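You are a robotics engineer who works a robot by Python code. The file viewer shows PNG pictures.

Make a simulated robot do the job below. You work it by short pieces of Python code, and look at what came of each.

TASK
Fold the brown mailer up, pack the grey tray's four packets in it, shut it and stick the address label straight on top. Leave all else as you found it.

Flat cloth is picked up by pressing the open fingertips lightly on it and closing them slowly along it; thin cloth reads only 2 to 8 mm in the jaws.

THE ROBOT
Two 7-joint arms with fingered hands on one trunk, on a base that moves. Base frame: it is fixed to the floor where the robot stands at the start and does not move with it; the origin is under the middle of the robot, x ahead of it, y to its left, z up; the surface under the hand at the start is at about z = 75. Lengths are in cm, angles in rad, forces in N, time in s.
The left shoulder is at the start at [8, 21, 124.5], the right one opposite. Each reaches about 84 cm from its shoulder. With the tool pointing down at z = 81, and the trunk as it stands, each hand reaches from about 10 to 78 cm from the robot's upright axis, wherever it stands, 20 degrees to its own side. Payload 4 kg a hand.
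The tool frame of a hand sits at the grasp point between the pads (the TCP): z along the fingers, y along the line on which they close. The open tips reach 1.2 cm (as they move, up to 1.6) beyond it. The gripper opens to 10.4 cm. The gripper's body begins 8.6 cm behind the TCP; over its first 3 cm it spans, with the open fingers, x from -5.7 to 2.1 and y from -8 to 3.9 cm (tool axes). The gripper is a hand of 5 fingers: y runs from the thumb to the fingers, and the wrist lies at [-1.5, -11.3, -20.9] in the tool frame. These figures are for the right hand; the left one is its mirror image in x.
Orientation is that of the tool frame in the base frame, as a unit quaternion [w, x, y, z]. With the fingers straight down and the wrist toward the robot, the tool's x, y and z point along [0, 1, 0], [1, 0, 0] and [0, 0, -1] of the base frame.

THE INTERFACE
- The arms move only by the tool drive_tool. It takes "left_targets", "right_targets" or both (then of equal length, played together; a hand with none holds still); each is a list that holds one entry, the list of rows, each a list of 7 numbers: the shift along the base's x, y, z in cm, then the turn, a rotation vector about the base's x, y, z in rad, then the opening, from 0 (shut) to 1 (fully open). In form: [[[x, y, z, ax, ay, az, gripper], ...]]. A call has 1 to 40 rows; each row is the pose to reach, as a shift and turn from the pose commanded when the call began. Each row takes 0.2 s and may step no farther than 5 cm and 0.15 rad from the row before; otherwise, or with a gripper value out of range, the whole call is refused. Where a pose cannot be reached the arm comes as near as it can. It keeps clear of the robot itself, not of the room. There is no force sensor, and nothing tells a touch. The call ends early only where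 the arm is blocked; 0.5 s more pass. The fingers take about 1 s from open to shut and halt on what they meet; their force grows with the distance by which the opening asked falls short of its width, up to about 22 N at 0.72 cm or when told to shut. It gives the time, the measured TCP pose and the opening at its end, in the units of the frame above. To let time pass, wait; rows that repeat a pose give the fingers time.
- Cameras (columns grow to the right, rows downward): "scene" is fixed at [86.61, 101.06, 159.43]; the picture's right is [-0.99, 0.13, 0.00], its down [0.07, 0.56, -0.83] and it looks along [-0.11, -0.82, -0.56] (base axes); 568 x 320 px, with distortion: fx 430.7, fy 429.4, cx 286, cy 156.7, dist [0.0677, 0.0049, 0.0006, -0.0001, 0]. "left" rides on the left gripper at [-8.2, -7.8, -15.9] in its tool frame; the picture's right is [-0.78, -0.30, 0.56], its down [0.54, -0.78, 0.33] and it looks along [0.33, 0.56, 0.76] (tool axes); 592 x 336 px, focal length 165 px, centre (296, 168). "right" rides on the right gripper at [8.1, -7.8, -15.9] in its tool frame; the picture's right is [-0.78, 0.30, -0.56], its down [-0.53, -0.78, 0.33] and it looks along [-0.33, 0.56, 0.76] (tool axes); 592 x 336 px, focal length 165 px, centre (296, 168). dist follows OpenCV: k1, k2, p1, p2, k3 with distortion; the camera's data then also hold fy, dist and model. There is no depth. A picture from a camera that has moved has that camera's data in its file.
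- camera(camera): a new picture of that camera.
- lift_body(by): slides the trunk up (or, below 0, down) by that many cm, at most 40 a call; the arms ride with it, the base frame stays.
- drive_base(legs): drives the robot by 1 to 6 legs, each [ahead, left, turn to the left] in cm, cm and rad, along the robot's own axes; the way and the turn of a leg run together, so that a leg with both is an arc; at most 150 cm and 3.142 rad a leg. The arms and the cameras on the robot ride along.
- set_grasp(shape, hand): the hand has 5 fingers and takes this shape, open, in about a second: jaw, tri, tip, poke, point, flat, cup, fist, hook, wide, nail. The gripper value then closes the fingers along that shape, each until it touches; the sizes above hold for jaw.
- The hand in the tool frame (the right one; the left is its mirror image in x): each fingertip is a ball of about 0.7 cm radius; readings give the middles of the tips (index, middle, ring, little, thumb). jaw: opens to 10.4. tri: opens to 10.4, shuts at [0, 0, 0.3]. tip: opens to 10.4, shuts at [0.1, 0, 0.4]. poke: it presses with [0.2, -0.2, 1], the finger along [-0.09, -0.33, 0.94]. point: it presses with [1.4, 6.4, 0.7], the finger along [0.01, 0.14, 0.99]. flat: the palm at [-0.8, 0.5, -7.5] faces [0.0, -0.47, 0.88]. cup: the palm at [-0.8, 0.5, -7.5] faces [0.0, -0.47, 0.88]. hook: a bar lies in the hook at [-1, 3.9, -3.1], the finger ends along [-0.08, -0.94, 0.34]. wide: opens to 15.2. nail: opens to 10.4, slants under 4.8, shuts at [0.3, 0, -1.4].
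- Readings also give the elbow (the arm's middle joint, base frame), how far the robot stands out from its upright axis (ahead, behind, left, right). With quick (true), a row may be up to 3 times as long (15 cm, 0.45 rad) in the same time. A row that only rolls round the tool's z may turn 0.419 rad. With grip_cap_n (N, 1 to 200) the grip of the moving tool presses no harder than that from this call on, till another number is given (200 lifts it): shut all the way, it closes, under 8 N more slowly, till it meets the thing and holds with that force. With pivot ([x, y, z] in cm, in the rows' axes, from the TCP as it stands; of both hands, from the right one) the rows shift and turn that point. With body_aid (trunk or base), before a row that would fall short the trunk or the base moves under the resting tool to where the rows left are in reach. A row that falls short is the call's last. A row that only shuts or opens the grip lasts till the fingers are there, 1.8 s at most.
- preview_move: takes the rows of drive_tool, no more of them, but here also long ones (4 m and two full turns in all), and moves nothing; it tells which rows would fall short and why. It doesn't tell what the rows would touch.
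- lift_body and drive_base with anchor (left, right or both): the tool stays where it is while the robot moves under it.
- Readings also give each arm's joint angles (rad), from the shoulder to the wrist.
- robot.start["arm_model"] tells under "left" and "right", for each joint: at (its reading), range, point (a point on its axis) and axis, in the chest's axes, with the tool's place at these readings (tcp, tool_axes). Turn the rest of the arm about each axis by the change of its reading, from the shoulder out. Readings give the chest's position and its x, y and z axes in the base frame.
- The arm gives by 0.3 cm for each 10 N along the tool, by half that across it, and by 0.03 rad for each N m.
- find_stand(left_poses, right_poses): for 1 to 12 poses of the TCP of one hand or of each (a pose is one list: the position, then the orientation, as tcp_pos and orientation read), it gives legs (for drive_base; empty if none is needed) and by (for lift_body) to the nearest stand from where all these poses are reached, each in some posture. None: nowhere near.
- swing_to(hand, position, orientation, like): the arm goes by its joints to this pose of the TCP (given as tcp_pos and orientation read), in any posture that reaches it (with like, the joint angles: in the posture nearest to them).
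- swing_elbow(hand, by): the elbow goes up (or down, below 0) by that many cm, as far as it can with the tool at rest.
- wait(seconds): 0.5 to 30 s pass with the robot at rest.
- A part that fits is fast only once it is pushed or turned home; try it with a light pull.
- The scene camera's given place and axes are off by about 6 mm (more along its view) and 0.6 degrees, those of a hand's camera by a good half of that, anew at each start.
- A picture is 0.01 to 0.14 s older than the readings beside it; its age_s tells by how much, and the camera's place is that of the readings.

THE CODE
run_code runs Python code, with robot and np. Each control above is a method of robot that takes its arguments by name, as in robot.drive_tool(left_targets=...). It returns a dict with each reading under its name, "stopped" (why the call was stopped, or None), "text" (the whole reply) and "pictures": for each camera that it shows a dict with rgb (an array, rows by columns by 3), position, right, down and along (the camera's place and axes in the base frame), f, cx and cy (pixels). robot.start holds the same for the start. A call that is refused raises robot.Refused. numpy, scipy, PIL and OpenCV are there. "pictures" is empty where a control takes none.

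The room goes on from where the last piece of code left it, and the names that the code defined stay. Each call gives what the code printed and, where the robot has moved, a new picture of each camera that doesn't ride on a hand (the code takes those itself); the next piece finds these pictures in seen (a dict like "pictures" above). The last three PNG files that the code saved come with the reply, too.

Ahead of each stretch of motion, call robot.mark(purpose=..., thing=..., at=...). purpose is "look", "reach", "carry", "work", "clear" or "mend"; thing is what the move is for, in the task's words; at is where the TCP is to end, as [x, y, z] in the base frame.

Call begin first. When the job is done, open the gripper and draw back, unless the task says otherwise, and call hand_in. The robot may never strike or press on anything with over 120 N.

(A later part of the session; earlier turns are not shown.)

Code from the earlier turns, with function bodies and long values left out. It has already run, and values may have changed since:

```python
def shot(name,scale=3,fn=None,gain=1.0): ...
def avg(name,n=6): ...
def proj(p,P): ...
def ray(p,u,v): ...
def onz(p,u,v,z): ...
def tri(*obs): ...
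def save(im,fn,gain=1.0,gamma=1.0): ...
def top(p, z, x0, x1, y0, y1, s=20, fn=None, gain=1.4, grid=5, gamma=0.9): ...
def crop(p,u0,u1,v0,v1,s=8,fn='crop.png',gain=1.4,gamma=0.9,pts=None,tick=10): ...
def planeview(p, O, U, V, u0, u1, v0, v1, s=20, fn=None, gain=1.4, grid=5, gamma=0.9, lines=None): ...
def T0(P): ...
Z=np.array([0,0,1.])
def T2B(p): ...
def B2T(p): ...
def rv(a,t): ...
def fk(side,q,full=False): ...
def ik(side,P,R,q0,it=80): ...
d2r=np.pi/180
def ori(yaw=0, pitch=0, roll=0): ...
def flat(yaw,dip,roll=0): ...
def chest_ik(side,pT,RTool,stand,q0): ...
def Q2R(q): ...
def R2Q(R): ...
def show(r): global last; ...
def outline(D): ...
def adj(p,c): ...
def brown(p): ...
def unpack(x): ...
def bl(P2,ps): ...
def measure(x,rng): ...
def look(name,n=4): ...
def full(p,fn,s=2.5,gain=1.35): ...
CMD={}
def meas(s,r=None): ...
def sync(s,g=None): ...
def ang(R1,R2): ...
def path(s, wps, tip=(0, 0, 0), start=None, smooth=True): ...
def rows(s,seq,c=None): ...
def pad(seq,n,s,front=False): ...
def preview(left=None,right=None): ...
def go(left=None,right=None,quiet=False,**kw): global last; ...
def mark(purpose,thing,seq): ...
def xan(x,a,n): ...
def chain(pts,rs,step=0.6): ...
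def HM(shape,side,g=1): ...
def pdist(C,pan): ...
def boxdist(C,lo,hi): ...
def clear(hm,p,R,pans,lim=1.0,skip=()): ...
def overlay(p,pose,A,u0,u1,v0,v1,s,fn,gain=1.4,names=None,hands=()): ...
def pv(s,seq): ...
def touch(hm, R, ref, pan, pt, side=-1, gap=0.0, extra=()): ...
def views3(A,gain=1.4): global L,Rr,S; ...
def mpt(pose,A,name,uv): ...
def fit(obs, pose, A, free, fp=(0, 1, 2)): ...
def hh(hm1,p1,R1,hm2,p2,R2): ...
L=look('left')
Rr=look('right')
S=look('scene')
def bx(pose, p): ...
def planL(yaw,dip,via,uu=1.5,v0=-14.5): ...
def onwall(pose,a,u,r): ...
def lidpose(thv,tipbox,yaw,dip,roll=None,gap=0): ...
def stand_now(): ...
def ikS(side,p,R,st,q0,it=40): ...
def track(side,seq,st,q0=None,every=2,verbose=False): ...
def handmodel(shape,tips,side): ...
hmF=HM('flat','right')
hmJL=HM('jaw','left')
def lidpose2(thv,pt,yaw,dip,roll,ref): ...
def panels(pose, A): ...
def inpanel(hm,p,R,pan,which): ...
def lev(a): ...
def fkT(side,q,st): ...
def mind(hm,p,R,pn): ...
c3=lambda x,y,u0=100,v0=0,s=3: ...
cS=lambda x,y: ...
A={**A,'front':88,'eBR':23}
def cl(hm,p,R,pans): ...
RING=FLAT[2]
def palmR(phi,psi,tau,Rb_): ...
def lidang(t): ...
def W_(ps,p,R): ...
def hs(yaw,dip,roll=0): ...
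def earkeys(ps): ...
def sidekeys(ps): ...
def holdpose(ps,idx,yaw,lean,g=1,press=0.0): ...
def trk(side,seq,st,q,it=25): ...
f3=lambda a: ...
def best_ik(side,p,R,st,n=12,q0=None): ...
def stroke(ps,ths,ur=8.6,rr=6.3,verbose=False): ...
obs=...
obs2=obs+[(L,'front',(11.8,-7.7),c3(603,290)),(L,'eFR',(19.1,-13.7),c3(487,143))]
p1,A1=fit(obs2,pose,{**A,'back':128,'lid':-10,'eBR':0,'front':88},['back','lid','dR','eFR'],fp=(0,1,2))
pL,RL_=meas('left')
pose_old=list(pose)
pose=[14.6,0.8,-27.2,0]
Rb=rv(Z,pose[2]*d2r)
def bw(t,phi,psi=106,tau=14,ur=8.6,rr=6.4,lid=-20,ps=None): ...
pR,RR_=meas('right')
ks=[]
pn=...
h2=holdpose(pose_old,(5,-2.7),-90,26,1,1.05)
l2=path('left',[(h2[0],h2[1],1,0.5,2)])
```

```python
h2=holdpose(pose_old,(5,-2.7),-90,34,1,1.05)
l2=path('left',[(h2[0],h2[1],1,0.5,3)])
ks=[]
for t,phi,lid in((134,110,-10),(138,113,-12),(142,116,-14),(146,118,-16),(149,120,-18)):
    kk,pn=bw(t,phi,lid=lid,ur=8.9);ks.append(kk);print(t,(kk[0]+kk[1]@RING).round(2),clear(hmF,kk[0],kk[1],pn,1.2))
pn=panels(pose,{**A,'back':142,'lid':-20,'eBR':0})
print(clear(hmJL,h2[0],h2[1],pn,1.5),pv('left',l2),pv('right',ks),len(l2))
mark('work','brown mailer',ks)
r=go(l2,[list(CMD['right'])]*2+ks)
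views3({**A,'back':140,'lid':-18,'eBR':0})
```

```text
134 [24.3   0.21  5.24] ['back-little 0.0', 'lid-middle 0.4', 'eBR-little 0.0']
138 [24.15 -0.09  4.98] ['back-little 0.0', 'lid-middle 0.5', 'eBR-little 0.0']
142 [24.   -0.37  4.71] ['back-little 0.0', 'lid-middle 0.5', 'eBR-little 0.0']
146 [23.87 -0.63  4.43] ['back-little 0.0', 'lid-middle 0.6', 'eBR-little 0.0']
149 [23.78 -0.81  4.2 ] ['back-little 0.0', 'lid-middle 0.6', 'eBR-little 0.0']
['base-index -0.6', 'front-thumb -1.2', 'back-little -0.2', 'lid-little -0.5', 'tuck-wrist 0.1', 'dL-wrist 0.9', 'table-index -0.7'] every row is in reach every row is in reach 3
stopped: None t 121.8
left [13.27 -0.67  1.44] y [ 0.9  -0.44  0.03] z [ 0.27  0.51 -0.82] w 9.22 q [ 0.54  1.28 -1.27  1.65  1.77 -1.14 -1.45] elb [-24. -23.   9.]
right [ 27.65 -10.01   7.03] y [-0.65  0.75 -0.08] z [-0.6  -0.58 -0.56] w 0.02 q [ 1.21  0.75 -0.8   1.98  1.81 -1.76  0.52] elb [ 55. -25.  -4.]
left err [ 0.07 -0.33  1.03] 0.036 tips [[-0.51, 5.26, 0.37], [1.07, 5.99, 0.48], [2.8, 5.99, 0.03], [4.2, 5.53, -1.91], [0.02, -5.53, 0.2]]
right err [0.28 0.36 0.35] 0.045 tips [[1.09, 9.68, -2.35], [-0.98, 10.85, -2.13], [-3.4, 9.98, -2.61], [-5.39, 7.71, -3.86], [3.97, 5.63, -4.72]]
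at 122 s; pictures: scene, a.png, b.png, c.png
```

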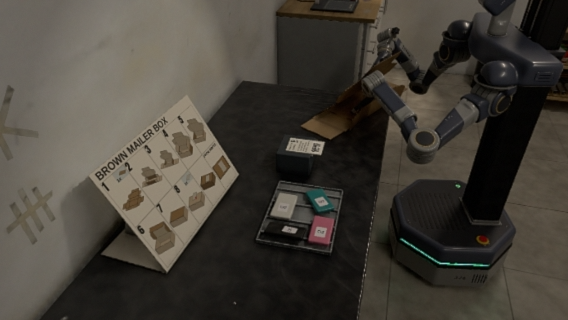

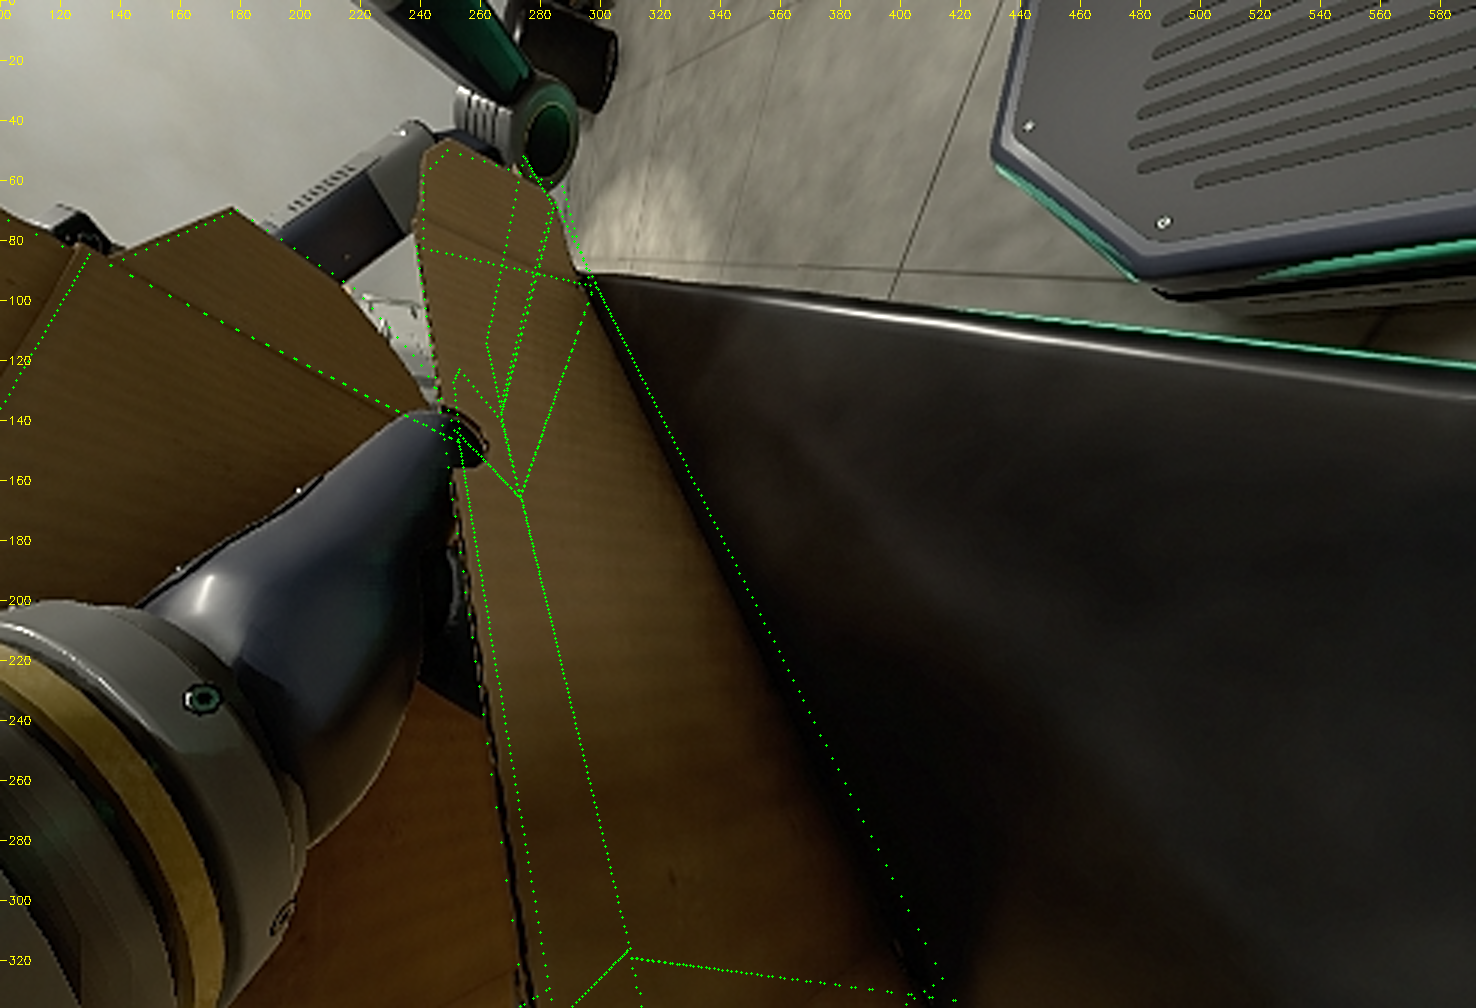

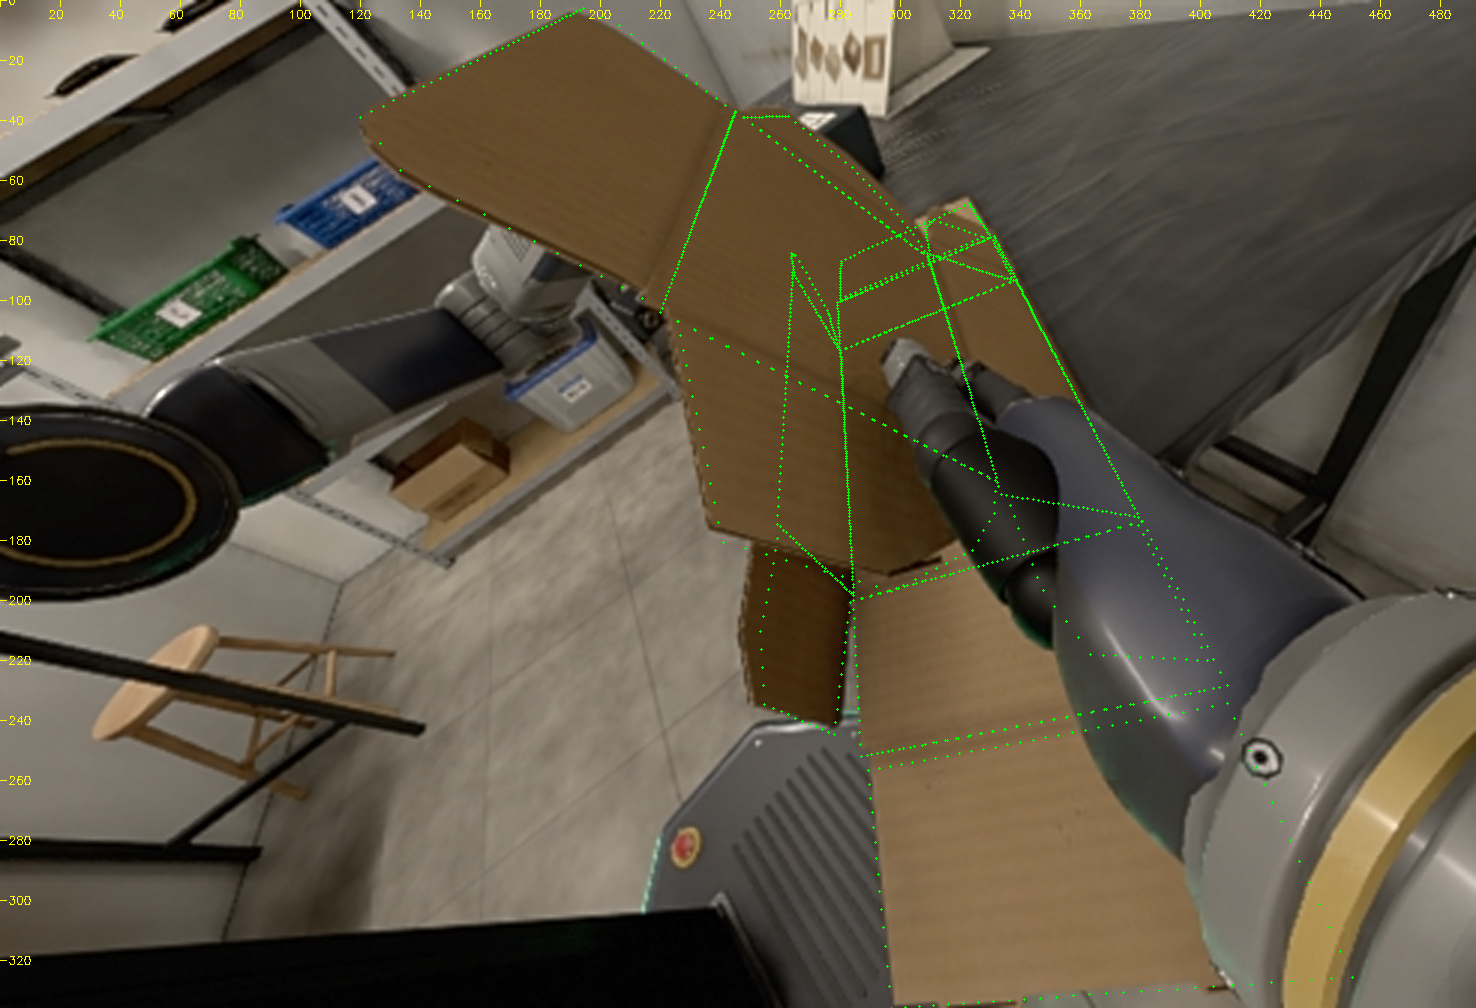

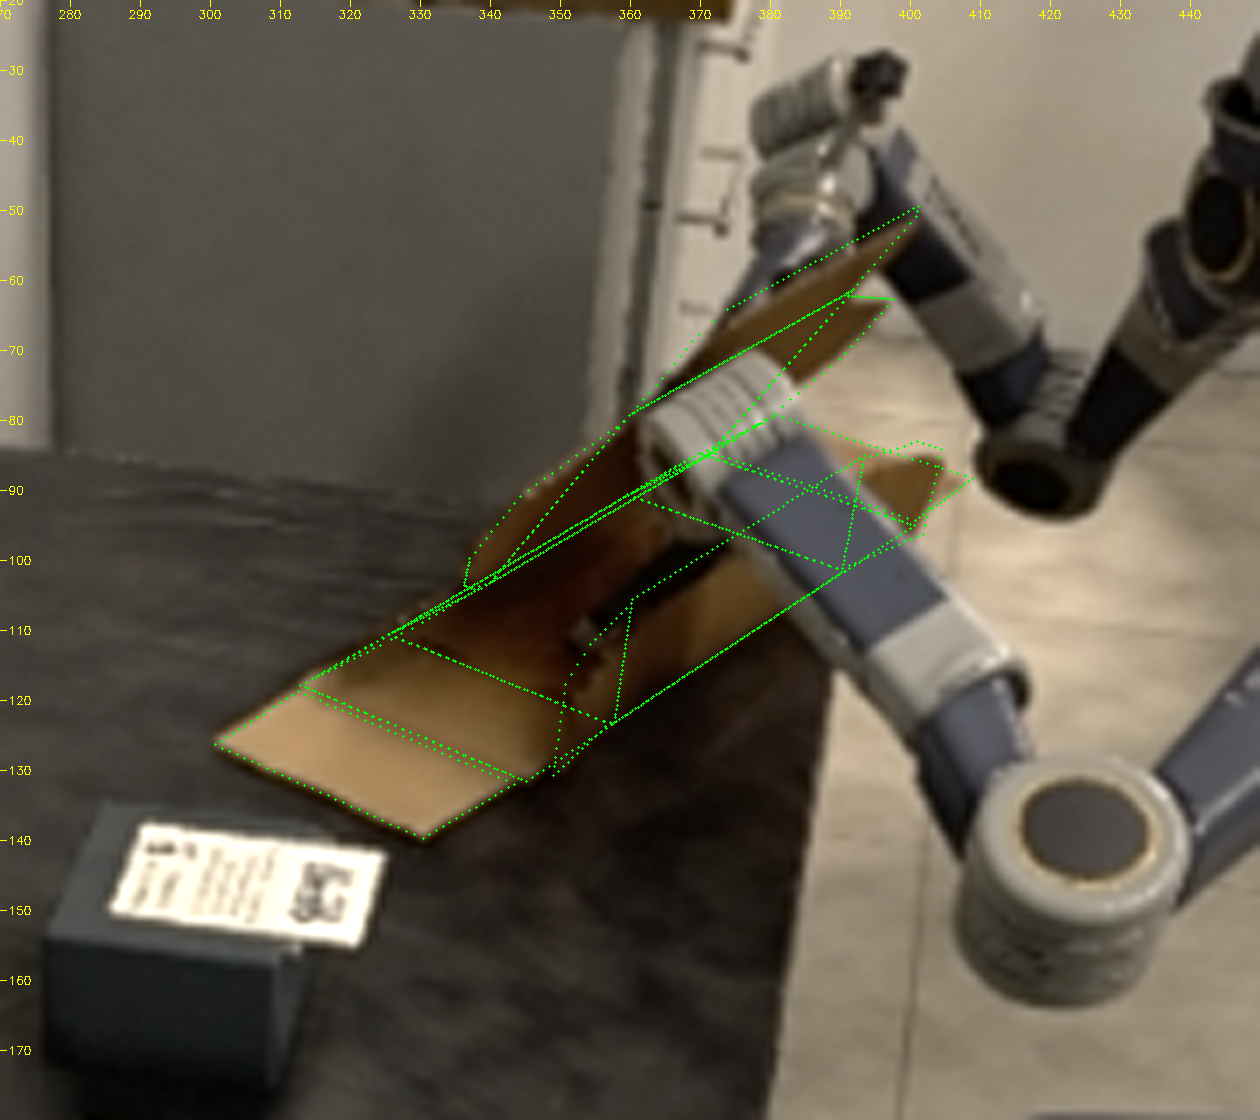

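```python
kk,pn=bw(154,122,lid=-20,ur=8.9);print((kk[0]+kk[1]@RING).round(2),clear(hmF,kk[0],kk[1],pn,1.2))
mark('work','brown mailer',[kk])
r=go(None,[kk],quiet=True)
r=robot.wait(seconds=13);show(r)
for s in('left','right'):print(s,(meas(s)[0]-CMD[s][0]).round(2),round(ang(meas(s)[1],CMD[s][1]),3),r[s+'_fingertips'])
views3({**A,'back':143,'lid':-21,'eBR':0,'front':80})
```

```text
[23.64 -1.09  3.83] ['back-little 0.0', 'lid-middle 0.8', 'eBR-little 0.0']
stopped: None t 136.1
left [13.28 -0.65  1.47] y [ 0.9  -0.43  0.04] z [ 0.28  0.51 -0.81] w 9.09 q [ 0.55  1.27 -1.26  1.66  1.77 -1.13 -1.45] elb [-24. -24.   9.]
right [27.52 -9.98  6.52] y [-0.64  0.77 -0.05] z [-0.6  -0.54 -0.59] w 9.64 q [ 1.23  0.73 -0.81  2.02  1.78 -1.75  0.49] elb [ 55. -25.  -5.]
left [ 0.08 -0.31  1.06] 0.045 [[-0.64, 5.42, 0.42], [1.07, 5.99, 0.48], [2.8, 5.99, 0.03], [4.05, 4.67, -1.57], [0.04, -5.6, 0.19]]
right [0.33 0.74 0.45] 0.067 [[1.22, 9.61, -2.45], [-0.99, 10.67, -1.88], [-3.31, 9.74, -2.35], [-5.5, 7.53, -3.52], [3.97, 5.63, -4.72]]
at 137 s; pictures: scene, a.png, b.png, c.png
```

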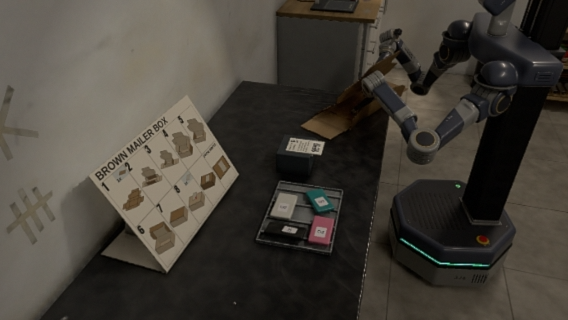

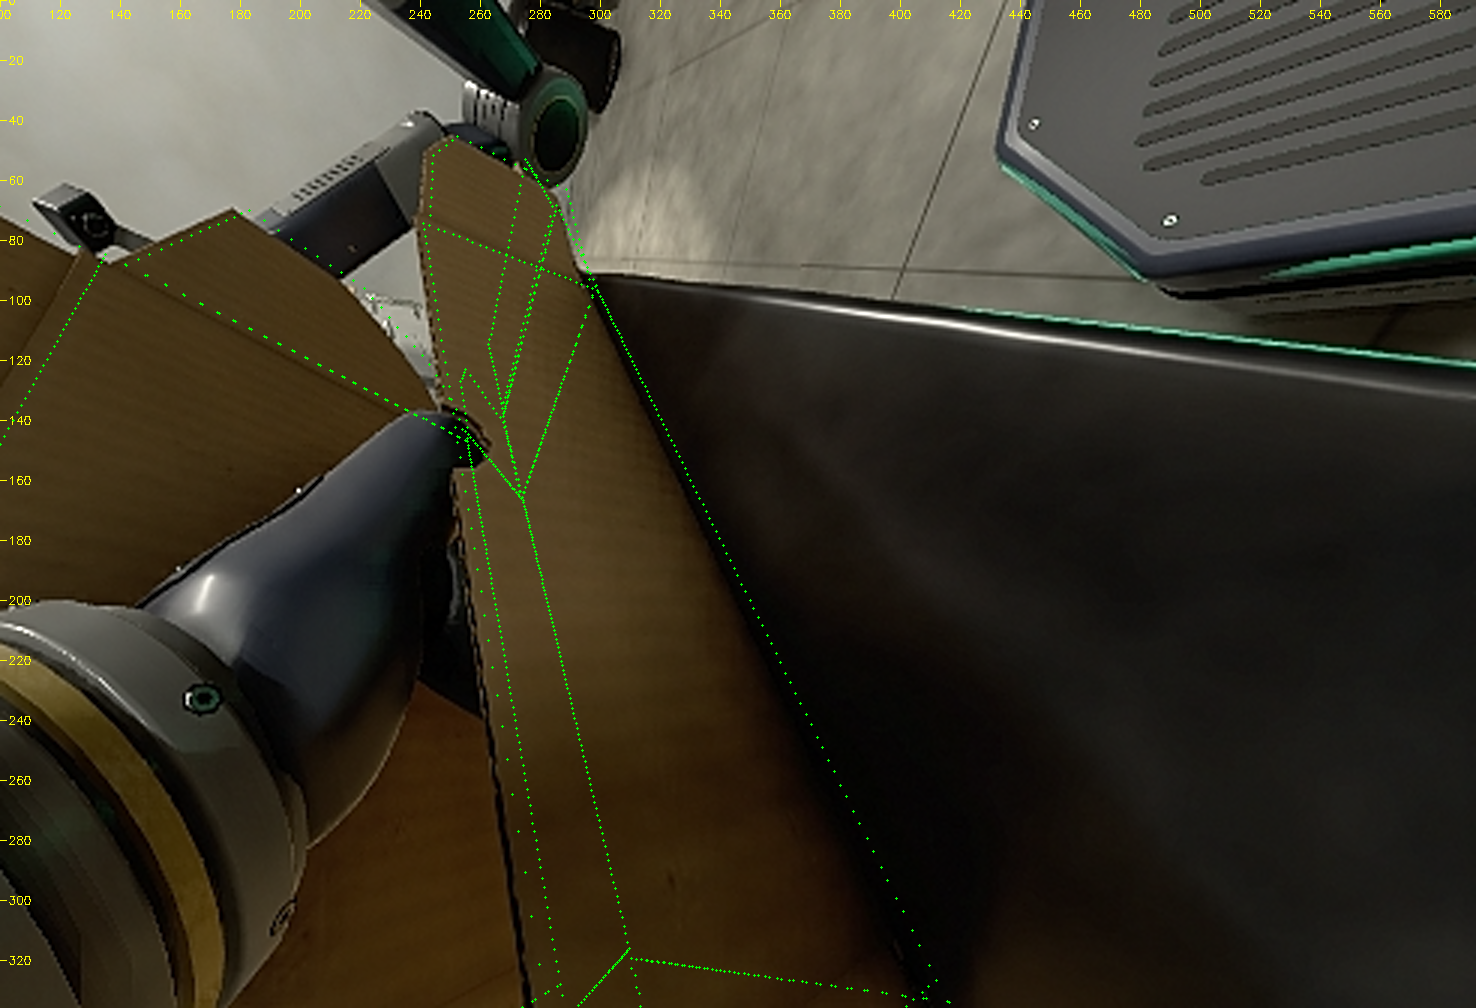

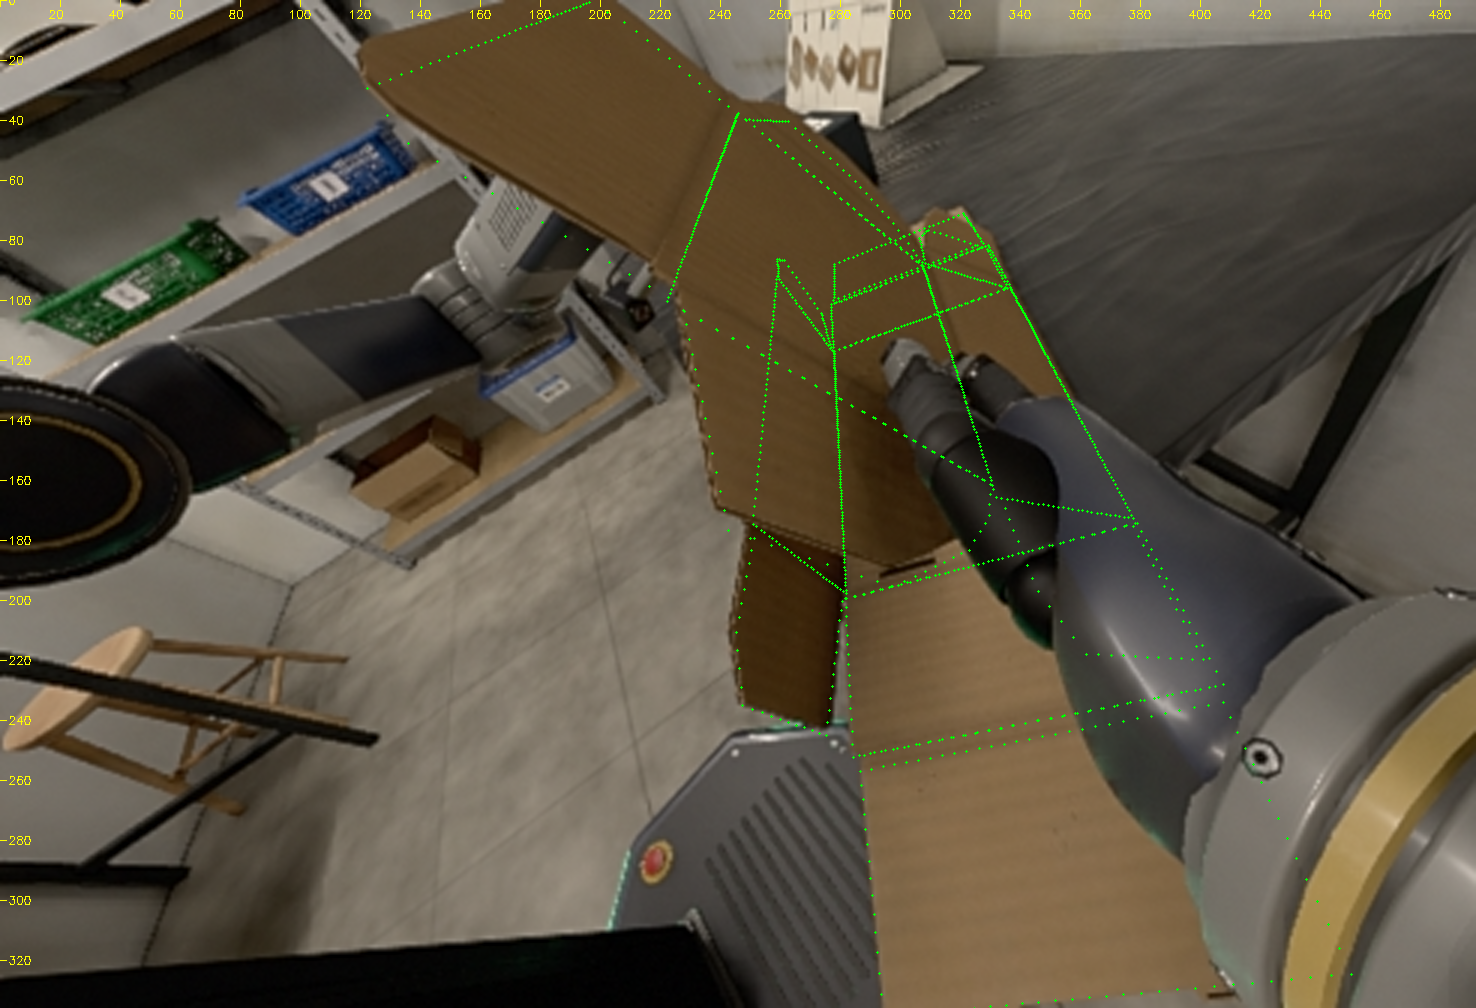

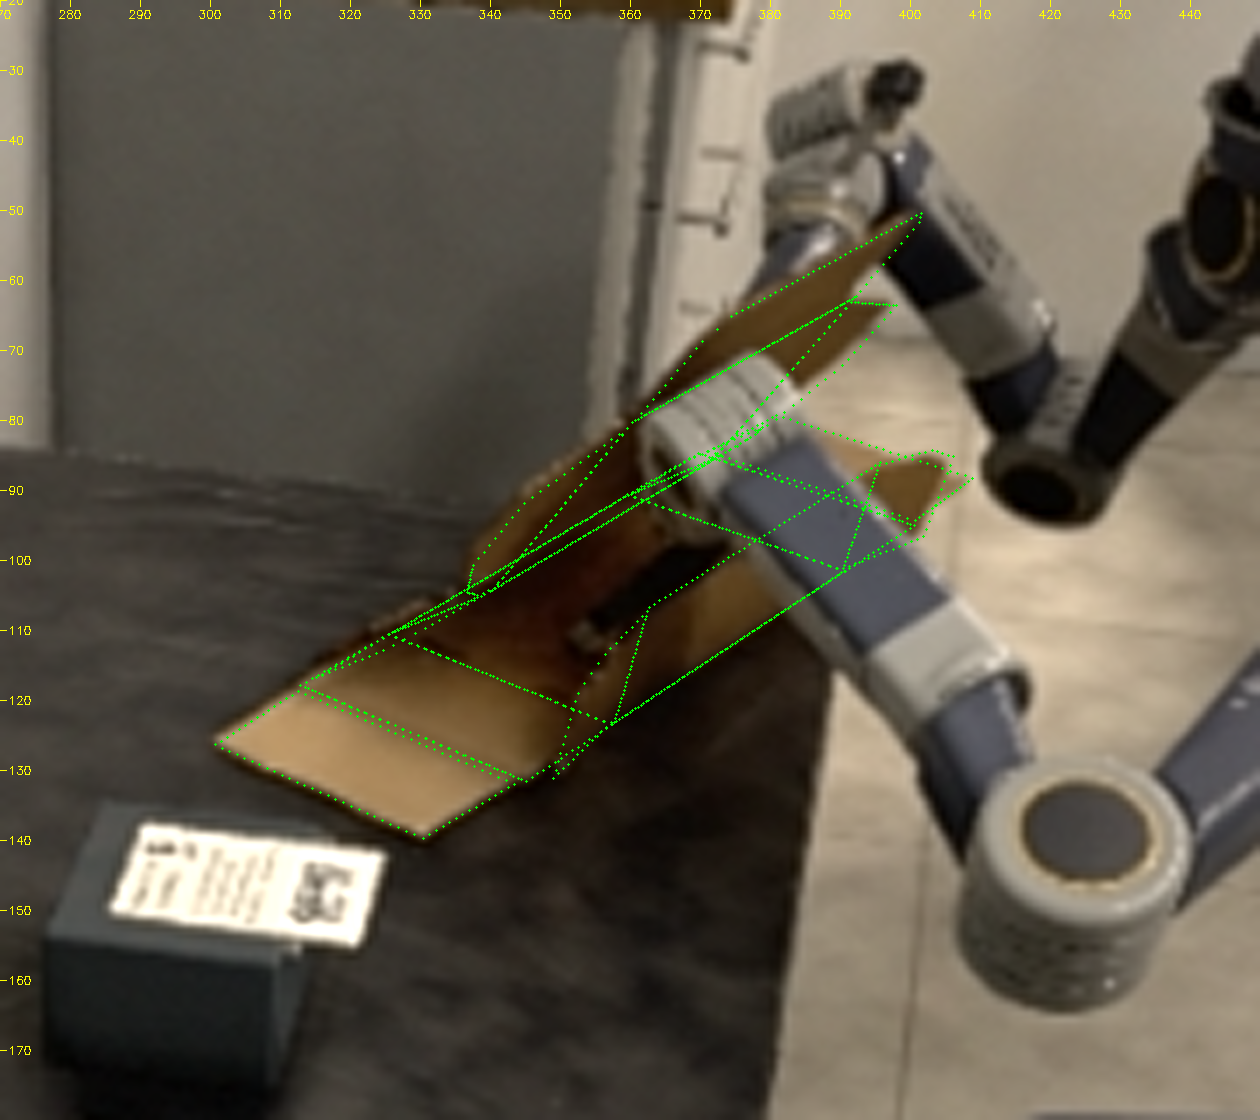

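```python
rel=[]
for t,phi,psi in((146,118,106),(137,113,106),(128,107,105),(118,101,104),(108,95,103),(98,89,102),(88,84,101),(78,80,100),(68,78,100)):
    rel.append(bw(t,phi,psi=psi,tau=12,lid=-8,ur=9.2)[0])
lu=[holdpose(pose_old,(5,-2.7),-90,ln,1,pr) for ln,pr in((34,1.05),(34,1.05),(32,1.0),(29,.95),(25,.9),(20,.85),(15,.8),(10,.75),(6,.7))]
print(pv('right',rel),pv('left',lu))
mark('work','brown mailer',rel)
r=go(lu,rel)
views3({**A,'back':84,'lid':-5,'eBR':5,'front':87})
```

```text
every row is in reach every row is in reach
stopped: None t 141.1
left [1.352e+01 1.000e-02 1.330e+00] y [ 0.91 -0.43  0.02] z [ 0.06  0.1  -0.99] w 9.04 q [ 0.24  1.48 -1.29  1.2   1.99 -1.5  -1.29] elb [-18. -17.  15.]
right [33.52  0.31 10.67] y [-0.74  0.64 -0.22] z [-0.67 -0.72  0.15] w 0.01 q [ 1.03  0.85 -0.72  1.25  2.21 -1.85  0.61] elb [ 55. -20.  -3.]
left err [0.22 0.13 0.79] 0.018 tips [[-0.71, 5.27, 0.42], [1.07, 5.99, 0.48], [2.8, 5.99, 0.03], [4.43, 5.73, -1.96], [-0.23, -5.63, 0.11]]
right err [-0.15 -0.11 -0.03] 0.005 tips [[1.2, 9.63, -2.41], [-1.1, 10.6, -1.91], [-3.29, 9.77, -2.37], [-5.53, 7.47, -3.75], [3.97, 5.63, -4.72]]
at 142 s; pictures: scene, a.png, b.png, c.png
```

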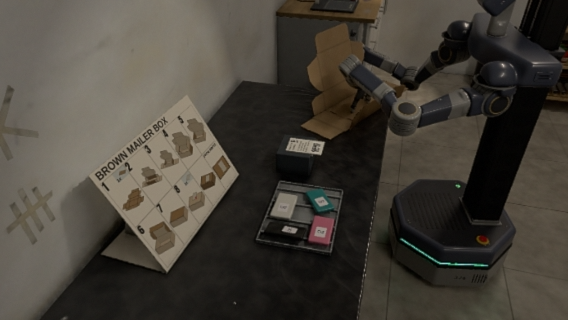

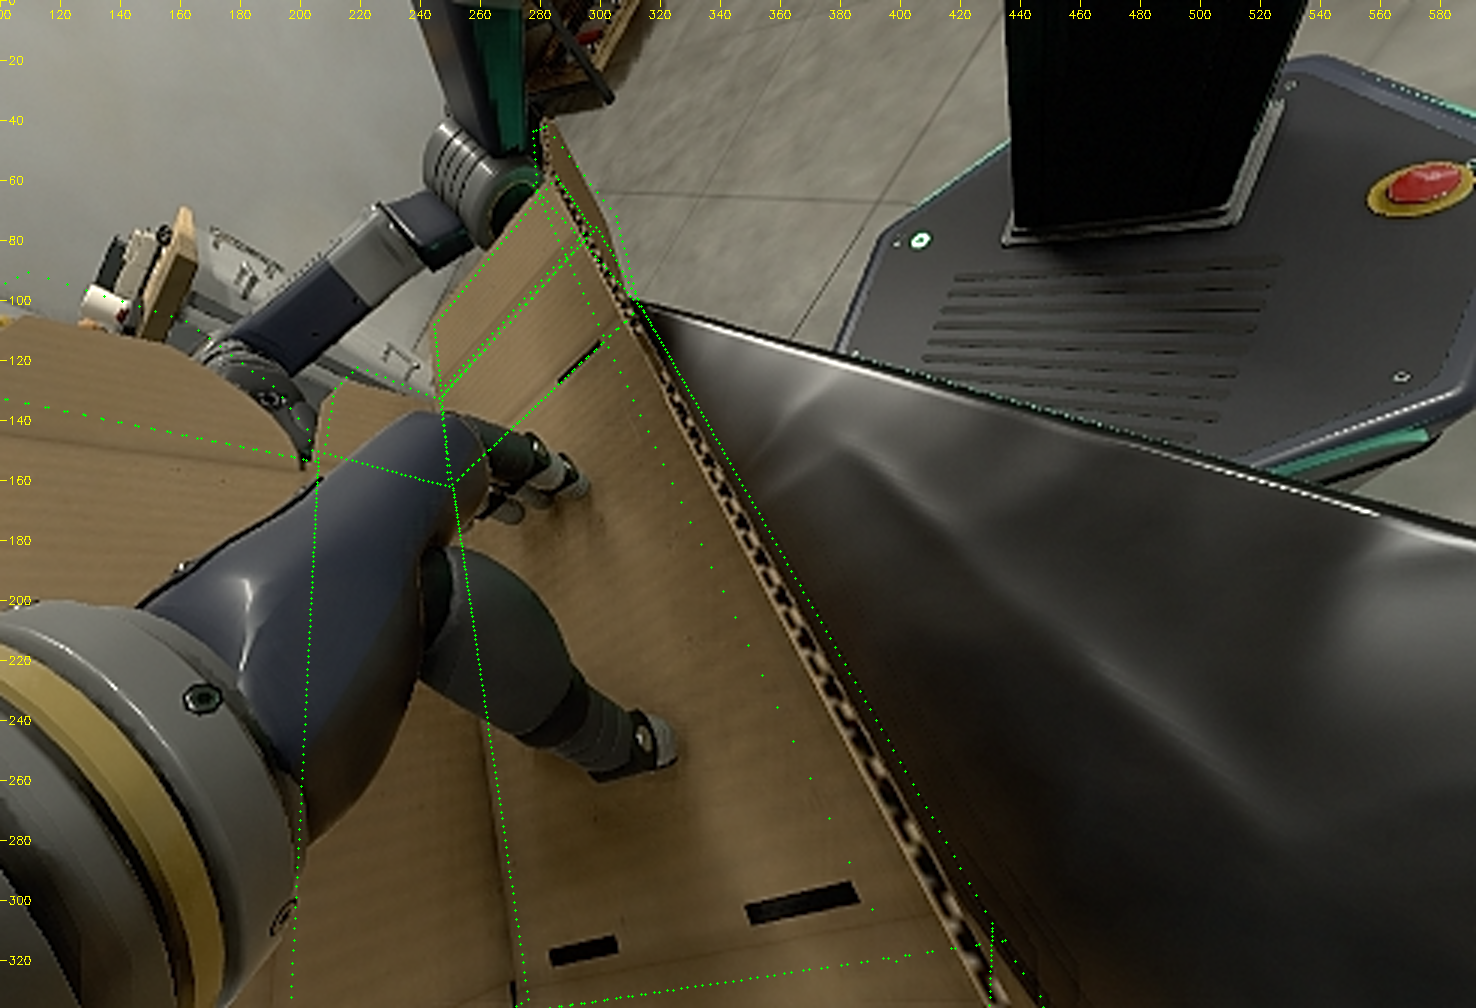

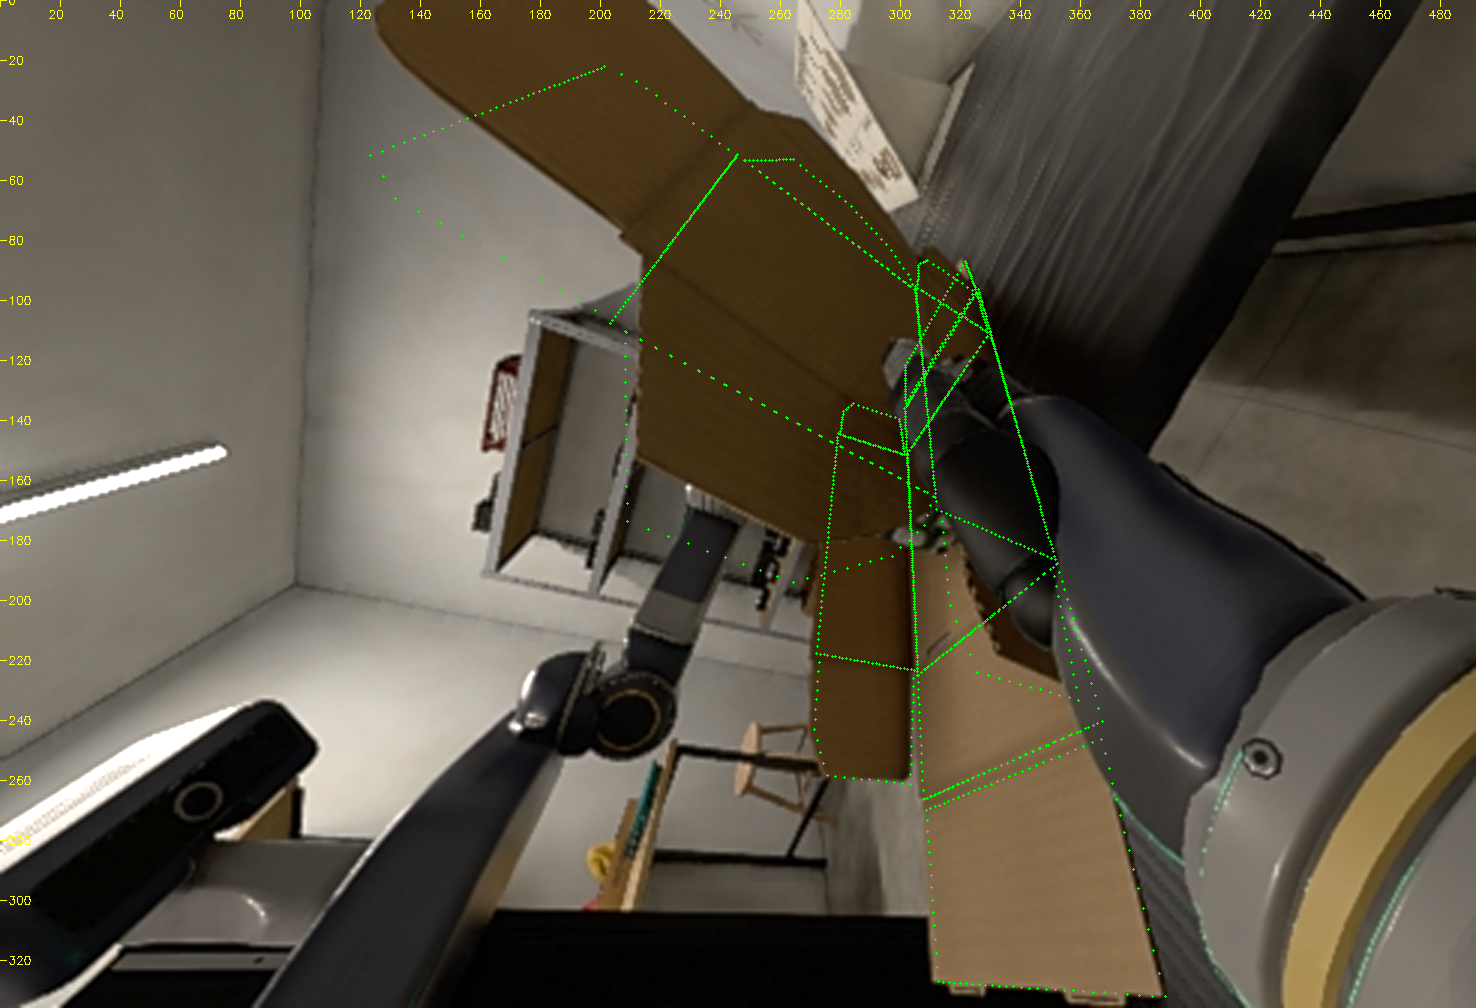

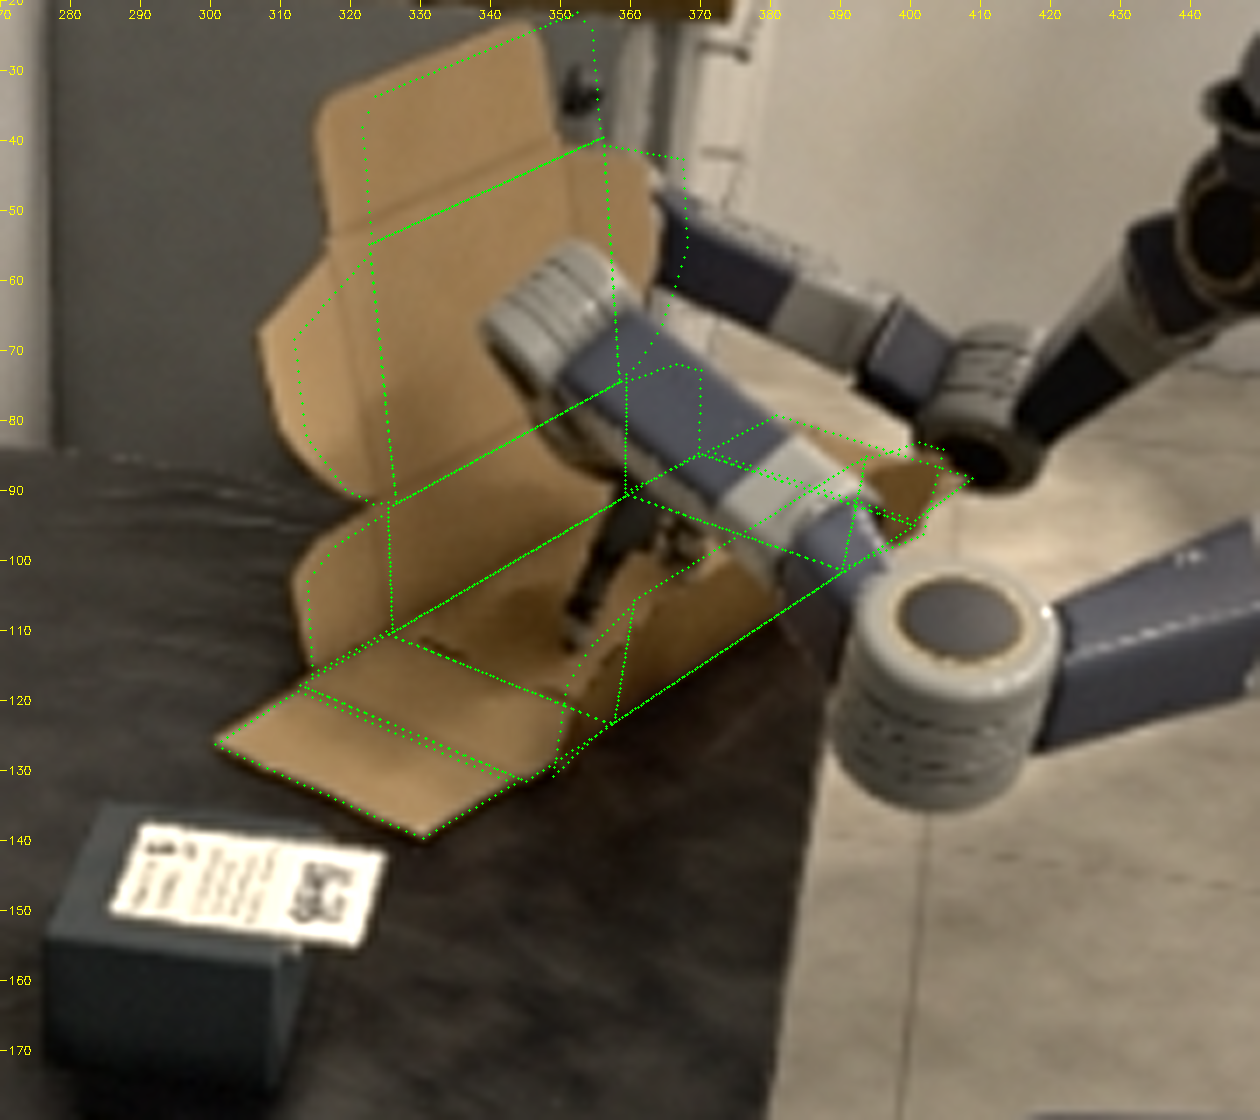

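```python
obs=[(L,'base',(-11.47,4.05),c3(584,951)),(L,'base',(-11.47,-4.05),c3(803,902)),(L,'base',(11.47,-4.05),c3(581,361)),(L,'dR',(11.05,15.6),c3(303,467)),(L,'eBR',(19.1,13.7),c3(347,386)),(L,'front',(-11.8,-15.43),c3(995,1000)),(L,'eFR',(19.1,-13.7),c3(548,119)),(L,'eFR',(19.1,-8),c3(614,212)),
(Rr,'dR',(18,27.2),c3(637,457,0)),(Rr,'dR',(11.05,29.8),c3(643,255,0)),(Rr,'base',(11.47,-4.05),c3(939,642,0)),(Rr,'eFR',(19.1,-8),c3(908,782,0)),(Rr,'lid',(-11.05,30.3),c3(745,100,0)),(Rr,'eBR',(19.1,13.7),c3(998,650,0)),(Rr,'iR',(28.28,-7.1),c3(935,982,0)),(Rr,'iR',(28.28,7.1),c3(1165,997,0)),
(S,'iL',(-28.28,7.1),cS(213,741)),(S,'iL',(-28.28,-7.1),cS(425,836)),(S,'dL',(-18,27.2),cS(259,335)),(S,'lid',(-11.05,30.3),cS(328,240)),(S,'dL',(-11.05,15.6),cS(378,505))]
obs=[o for o in obs if not(o[1]=='front')]
p1,A1=fit(obs,pose,{**A,'back':80,'lid':-8,'eBR':5},['back','lid','dR','eFR','eBR','front'],fp=(0,1,2))
overlay(L,p1,A1,100,480,0,336,4,'a.png',1.6);overlay(S,p1,A1,290,420,10,150,8,'c.png',2.2)
pR,RR_=meas('right');print(clear(hmF,pR,RR_,panels(p1,A1),2))
```

```text
pose [ 15.04   1.03 -27.2    0.  ] {'back': np.float64(76.3), 'lid': np.float64(-4.2), 'dR': np.float64(6.4), 'eFR': np.float64(-14.9), 'eBR': np.float64(1.8), 'front': np.float64(87.3)} res [ 1.8  4.4  2.4  6.4  0.9  1.9  0.9  2.7  0.  -1.3  0.3  1.2  1.4  0.2
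  4.8  4.2  2.8  1.6  2.3  1.9  0.5  1.8  4.7  1.7  2.6  4.8  2.7  2.8
  4.9  4.7 -0.  -0.1 -0.7 -0.4 -0.2 -0.3 -0.2 -0.   0.1 -1.5]
['back-middle 1.5', 'lid-index 1.2']
at 142 s; pictures: a.png, c.png
```

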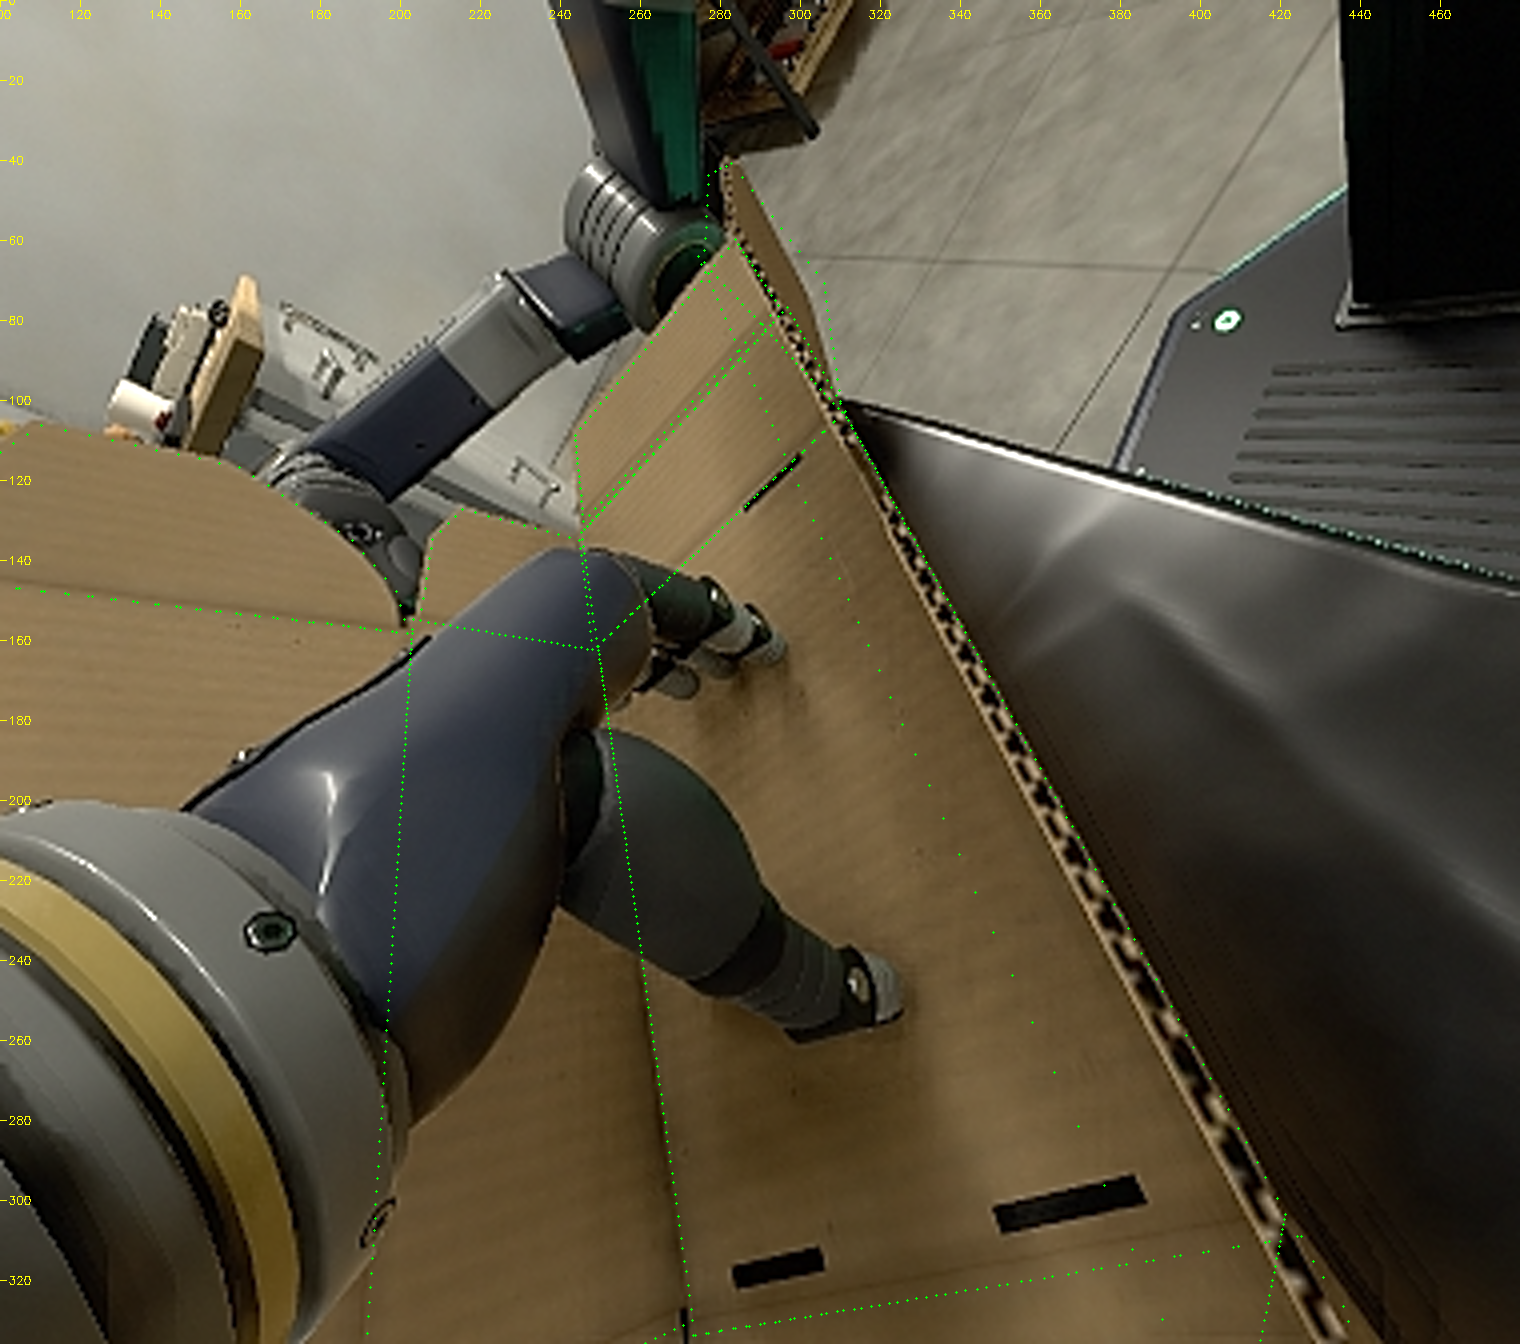

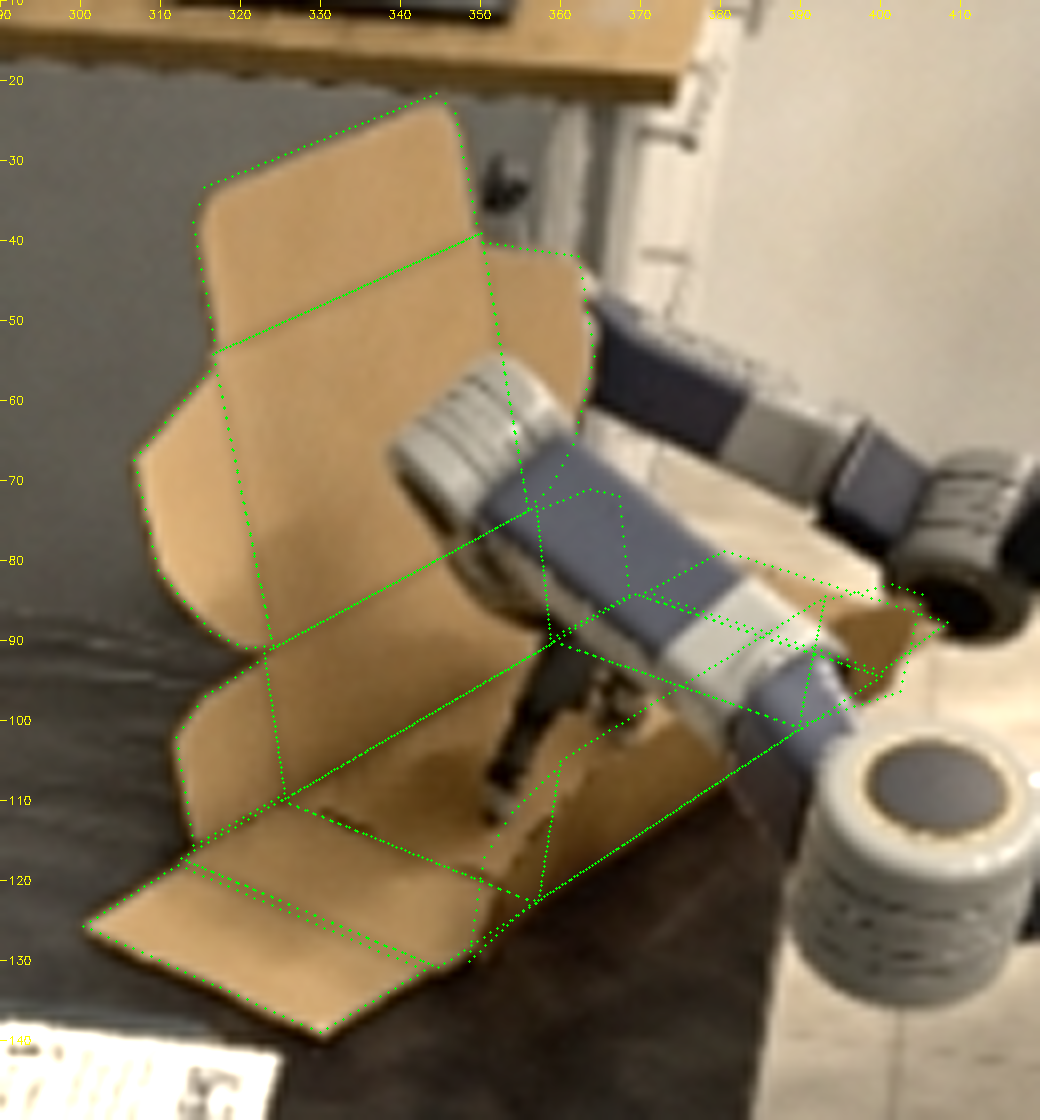

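```python
def linefit(pic,pan,a,b,pxs,ps,Aa,key,rng_):
    out=[]
    for t in rng_:
        P=proj(pic,np.array([mpt(ps,{**Aa,key:t},pan,(np.array(a)*(1-f)+np.array(b)*f)) for f in np.linspace(0,1,200)]))
        out.append((np.mean([np.linalg.norm(P-np.array(x),axis=1).min() for x in pxs]),t))
    return min(out)
pose=[14.85,1.0,-27.2,0];A=dict(A1)
print(linefit(L,'front',(-11.8,-15.43),(11.8,-15.43),[(432.5,335),(362,200),(312.5,107.5)],pose,A,'front',np.arange(65,95,.5)))
A['front']=76;A['eFR']=-9
overlay(L,pose,A,240,480,0,336,4,'a.png',1.6);overlay(S,pose,A,330,420,70,150,12,'c.png',2.6);overlay(Rr,pose,A,240,400,140,336,6,'b.png',2)
```

```text
(np.float64(1.3179848011759194), np.float64(78.5))
at 142 s; pictures: a.png, c.png, b.png
```

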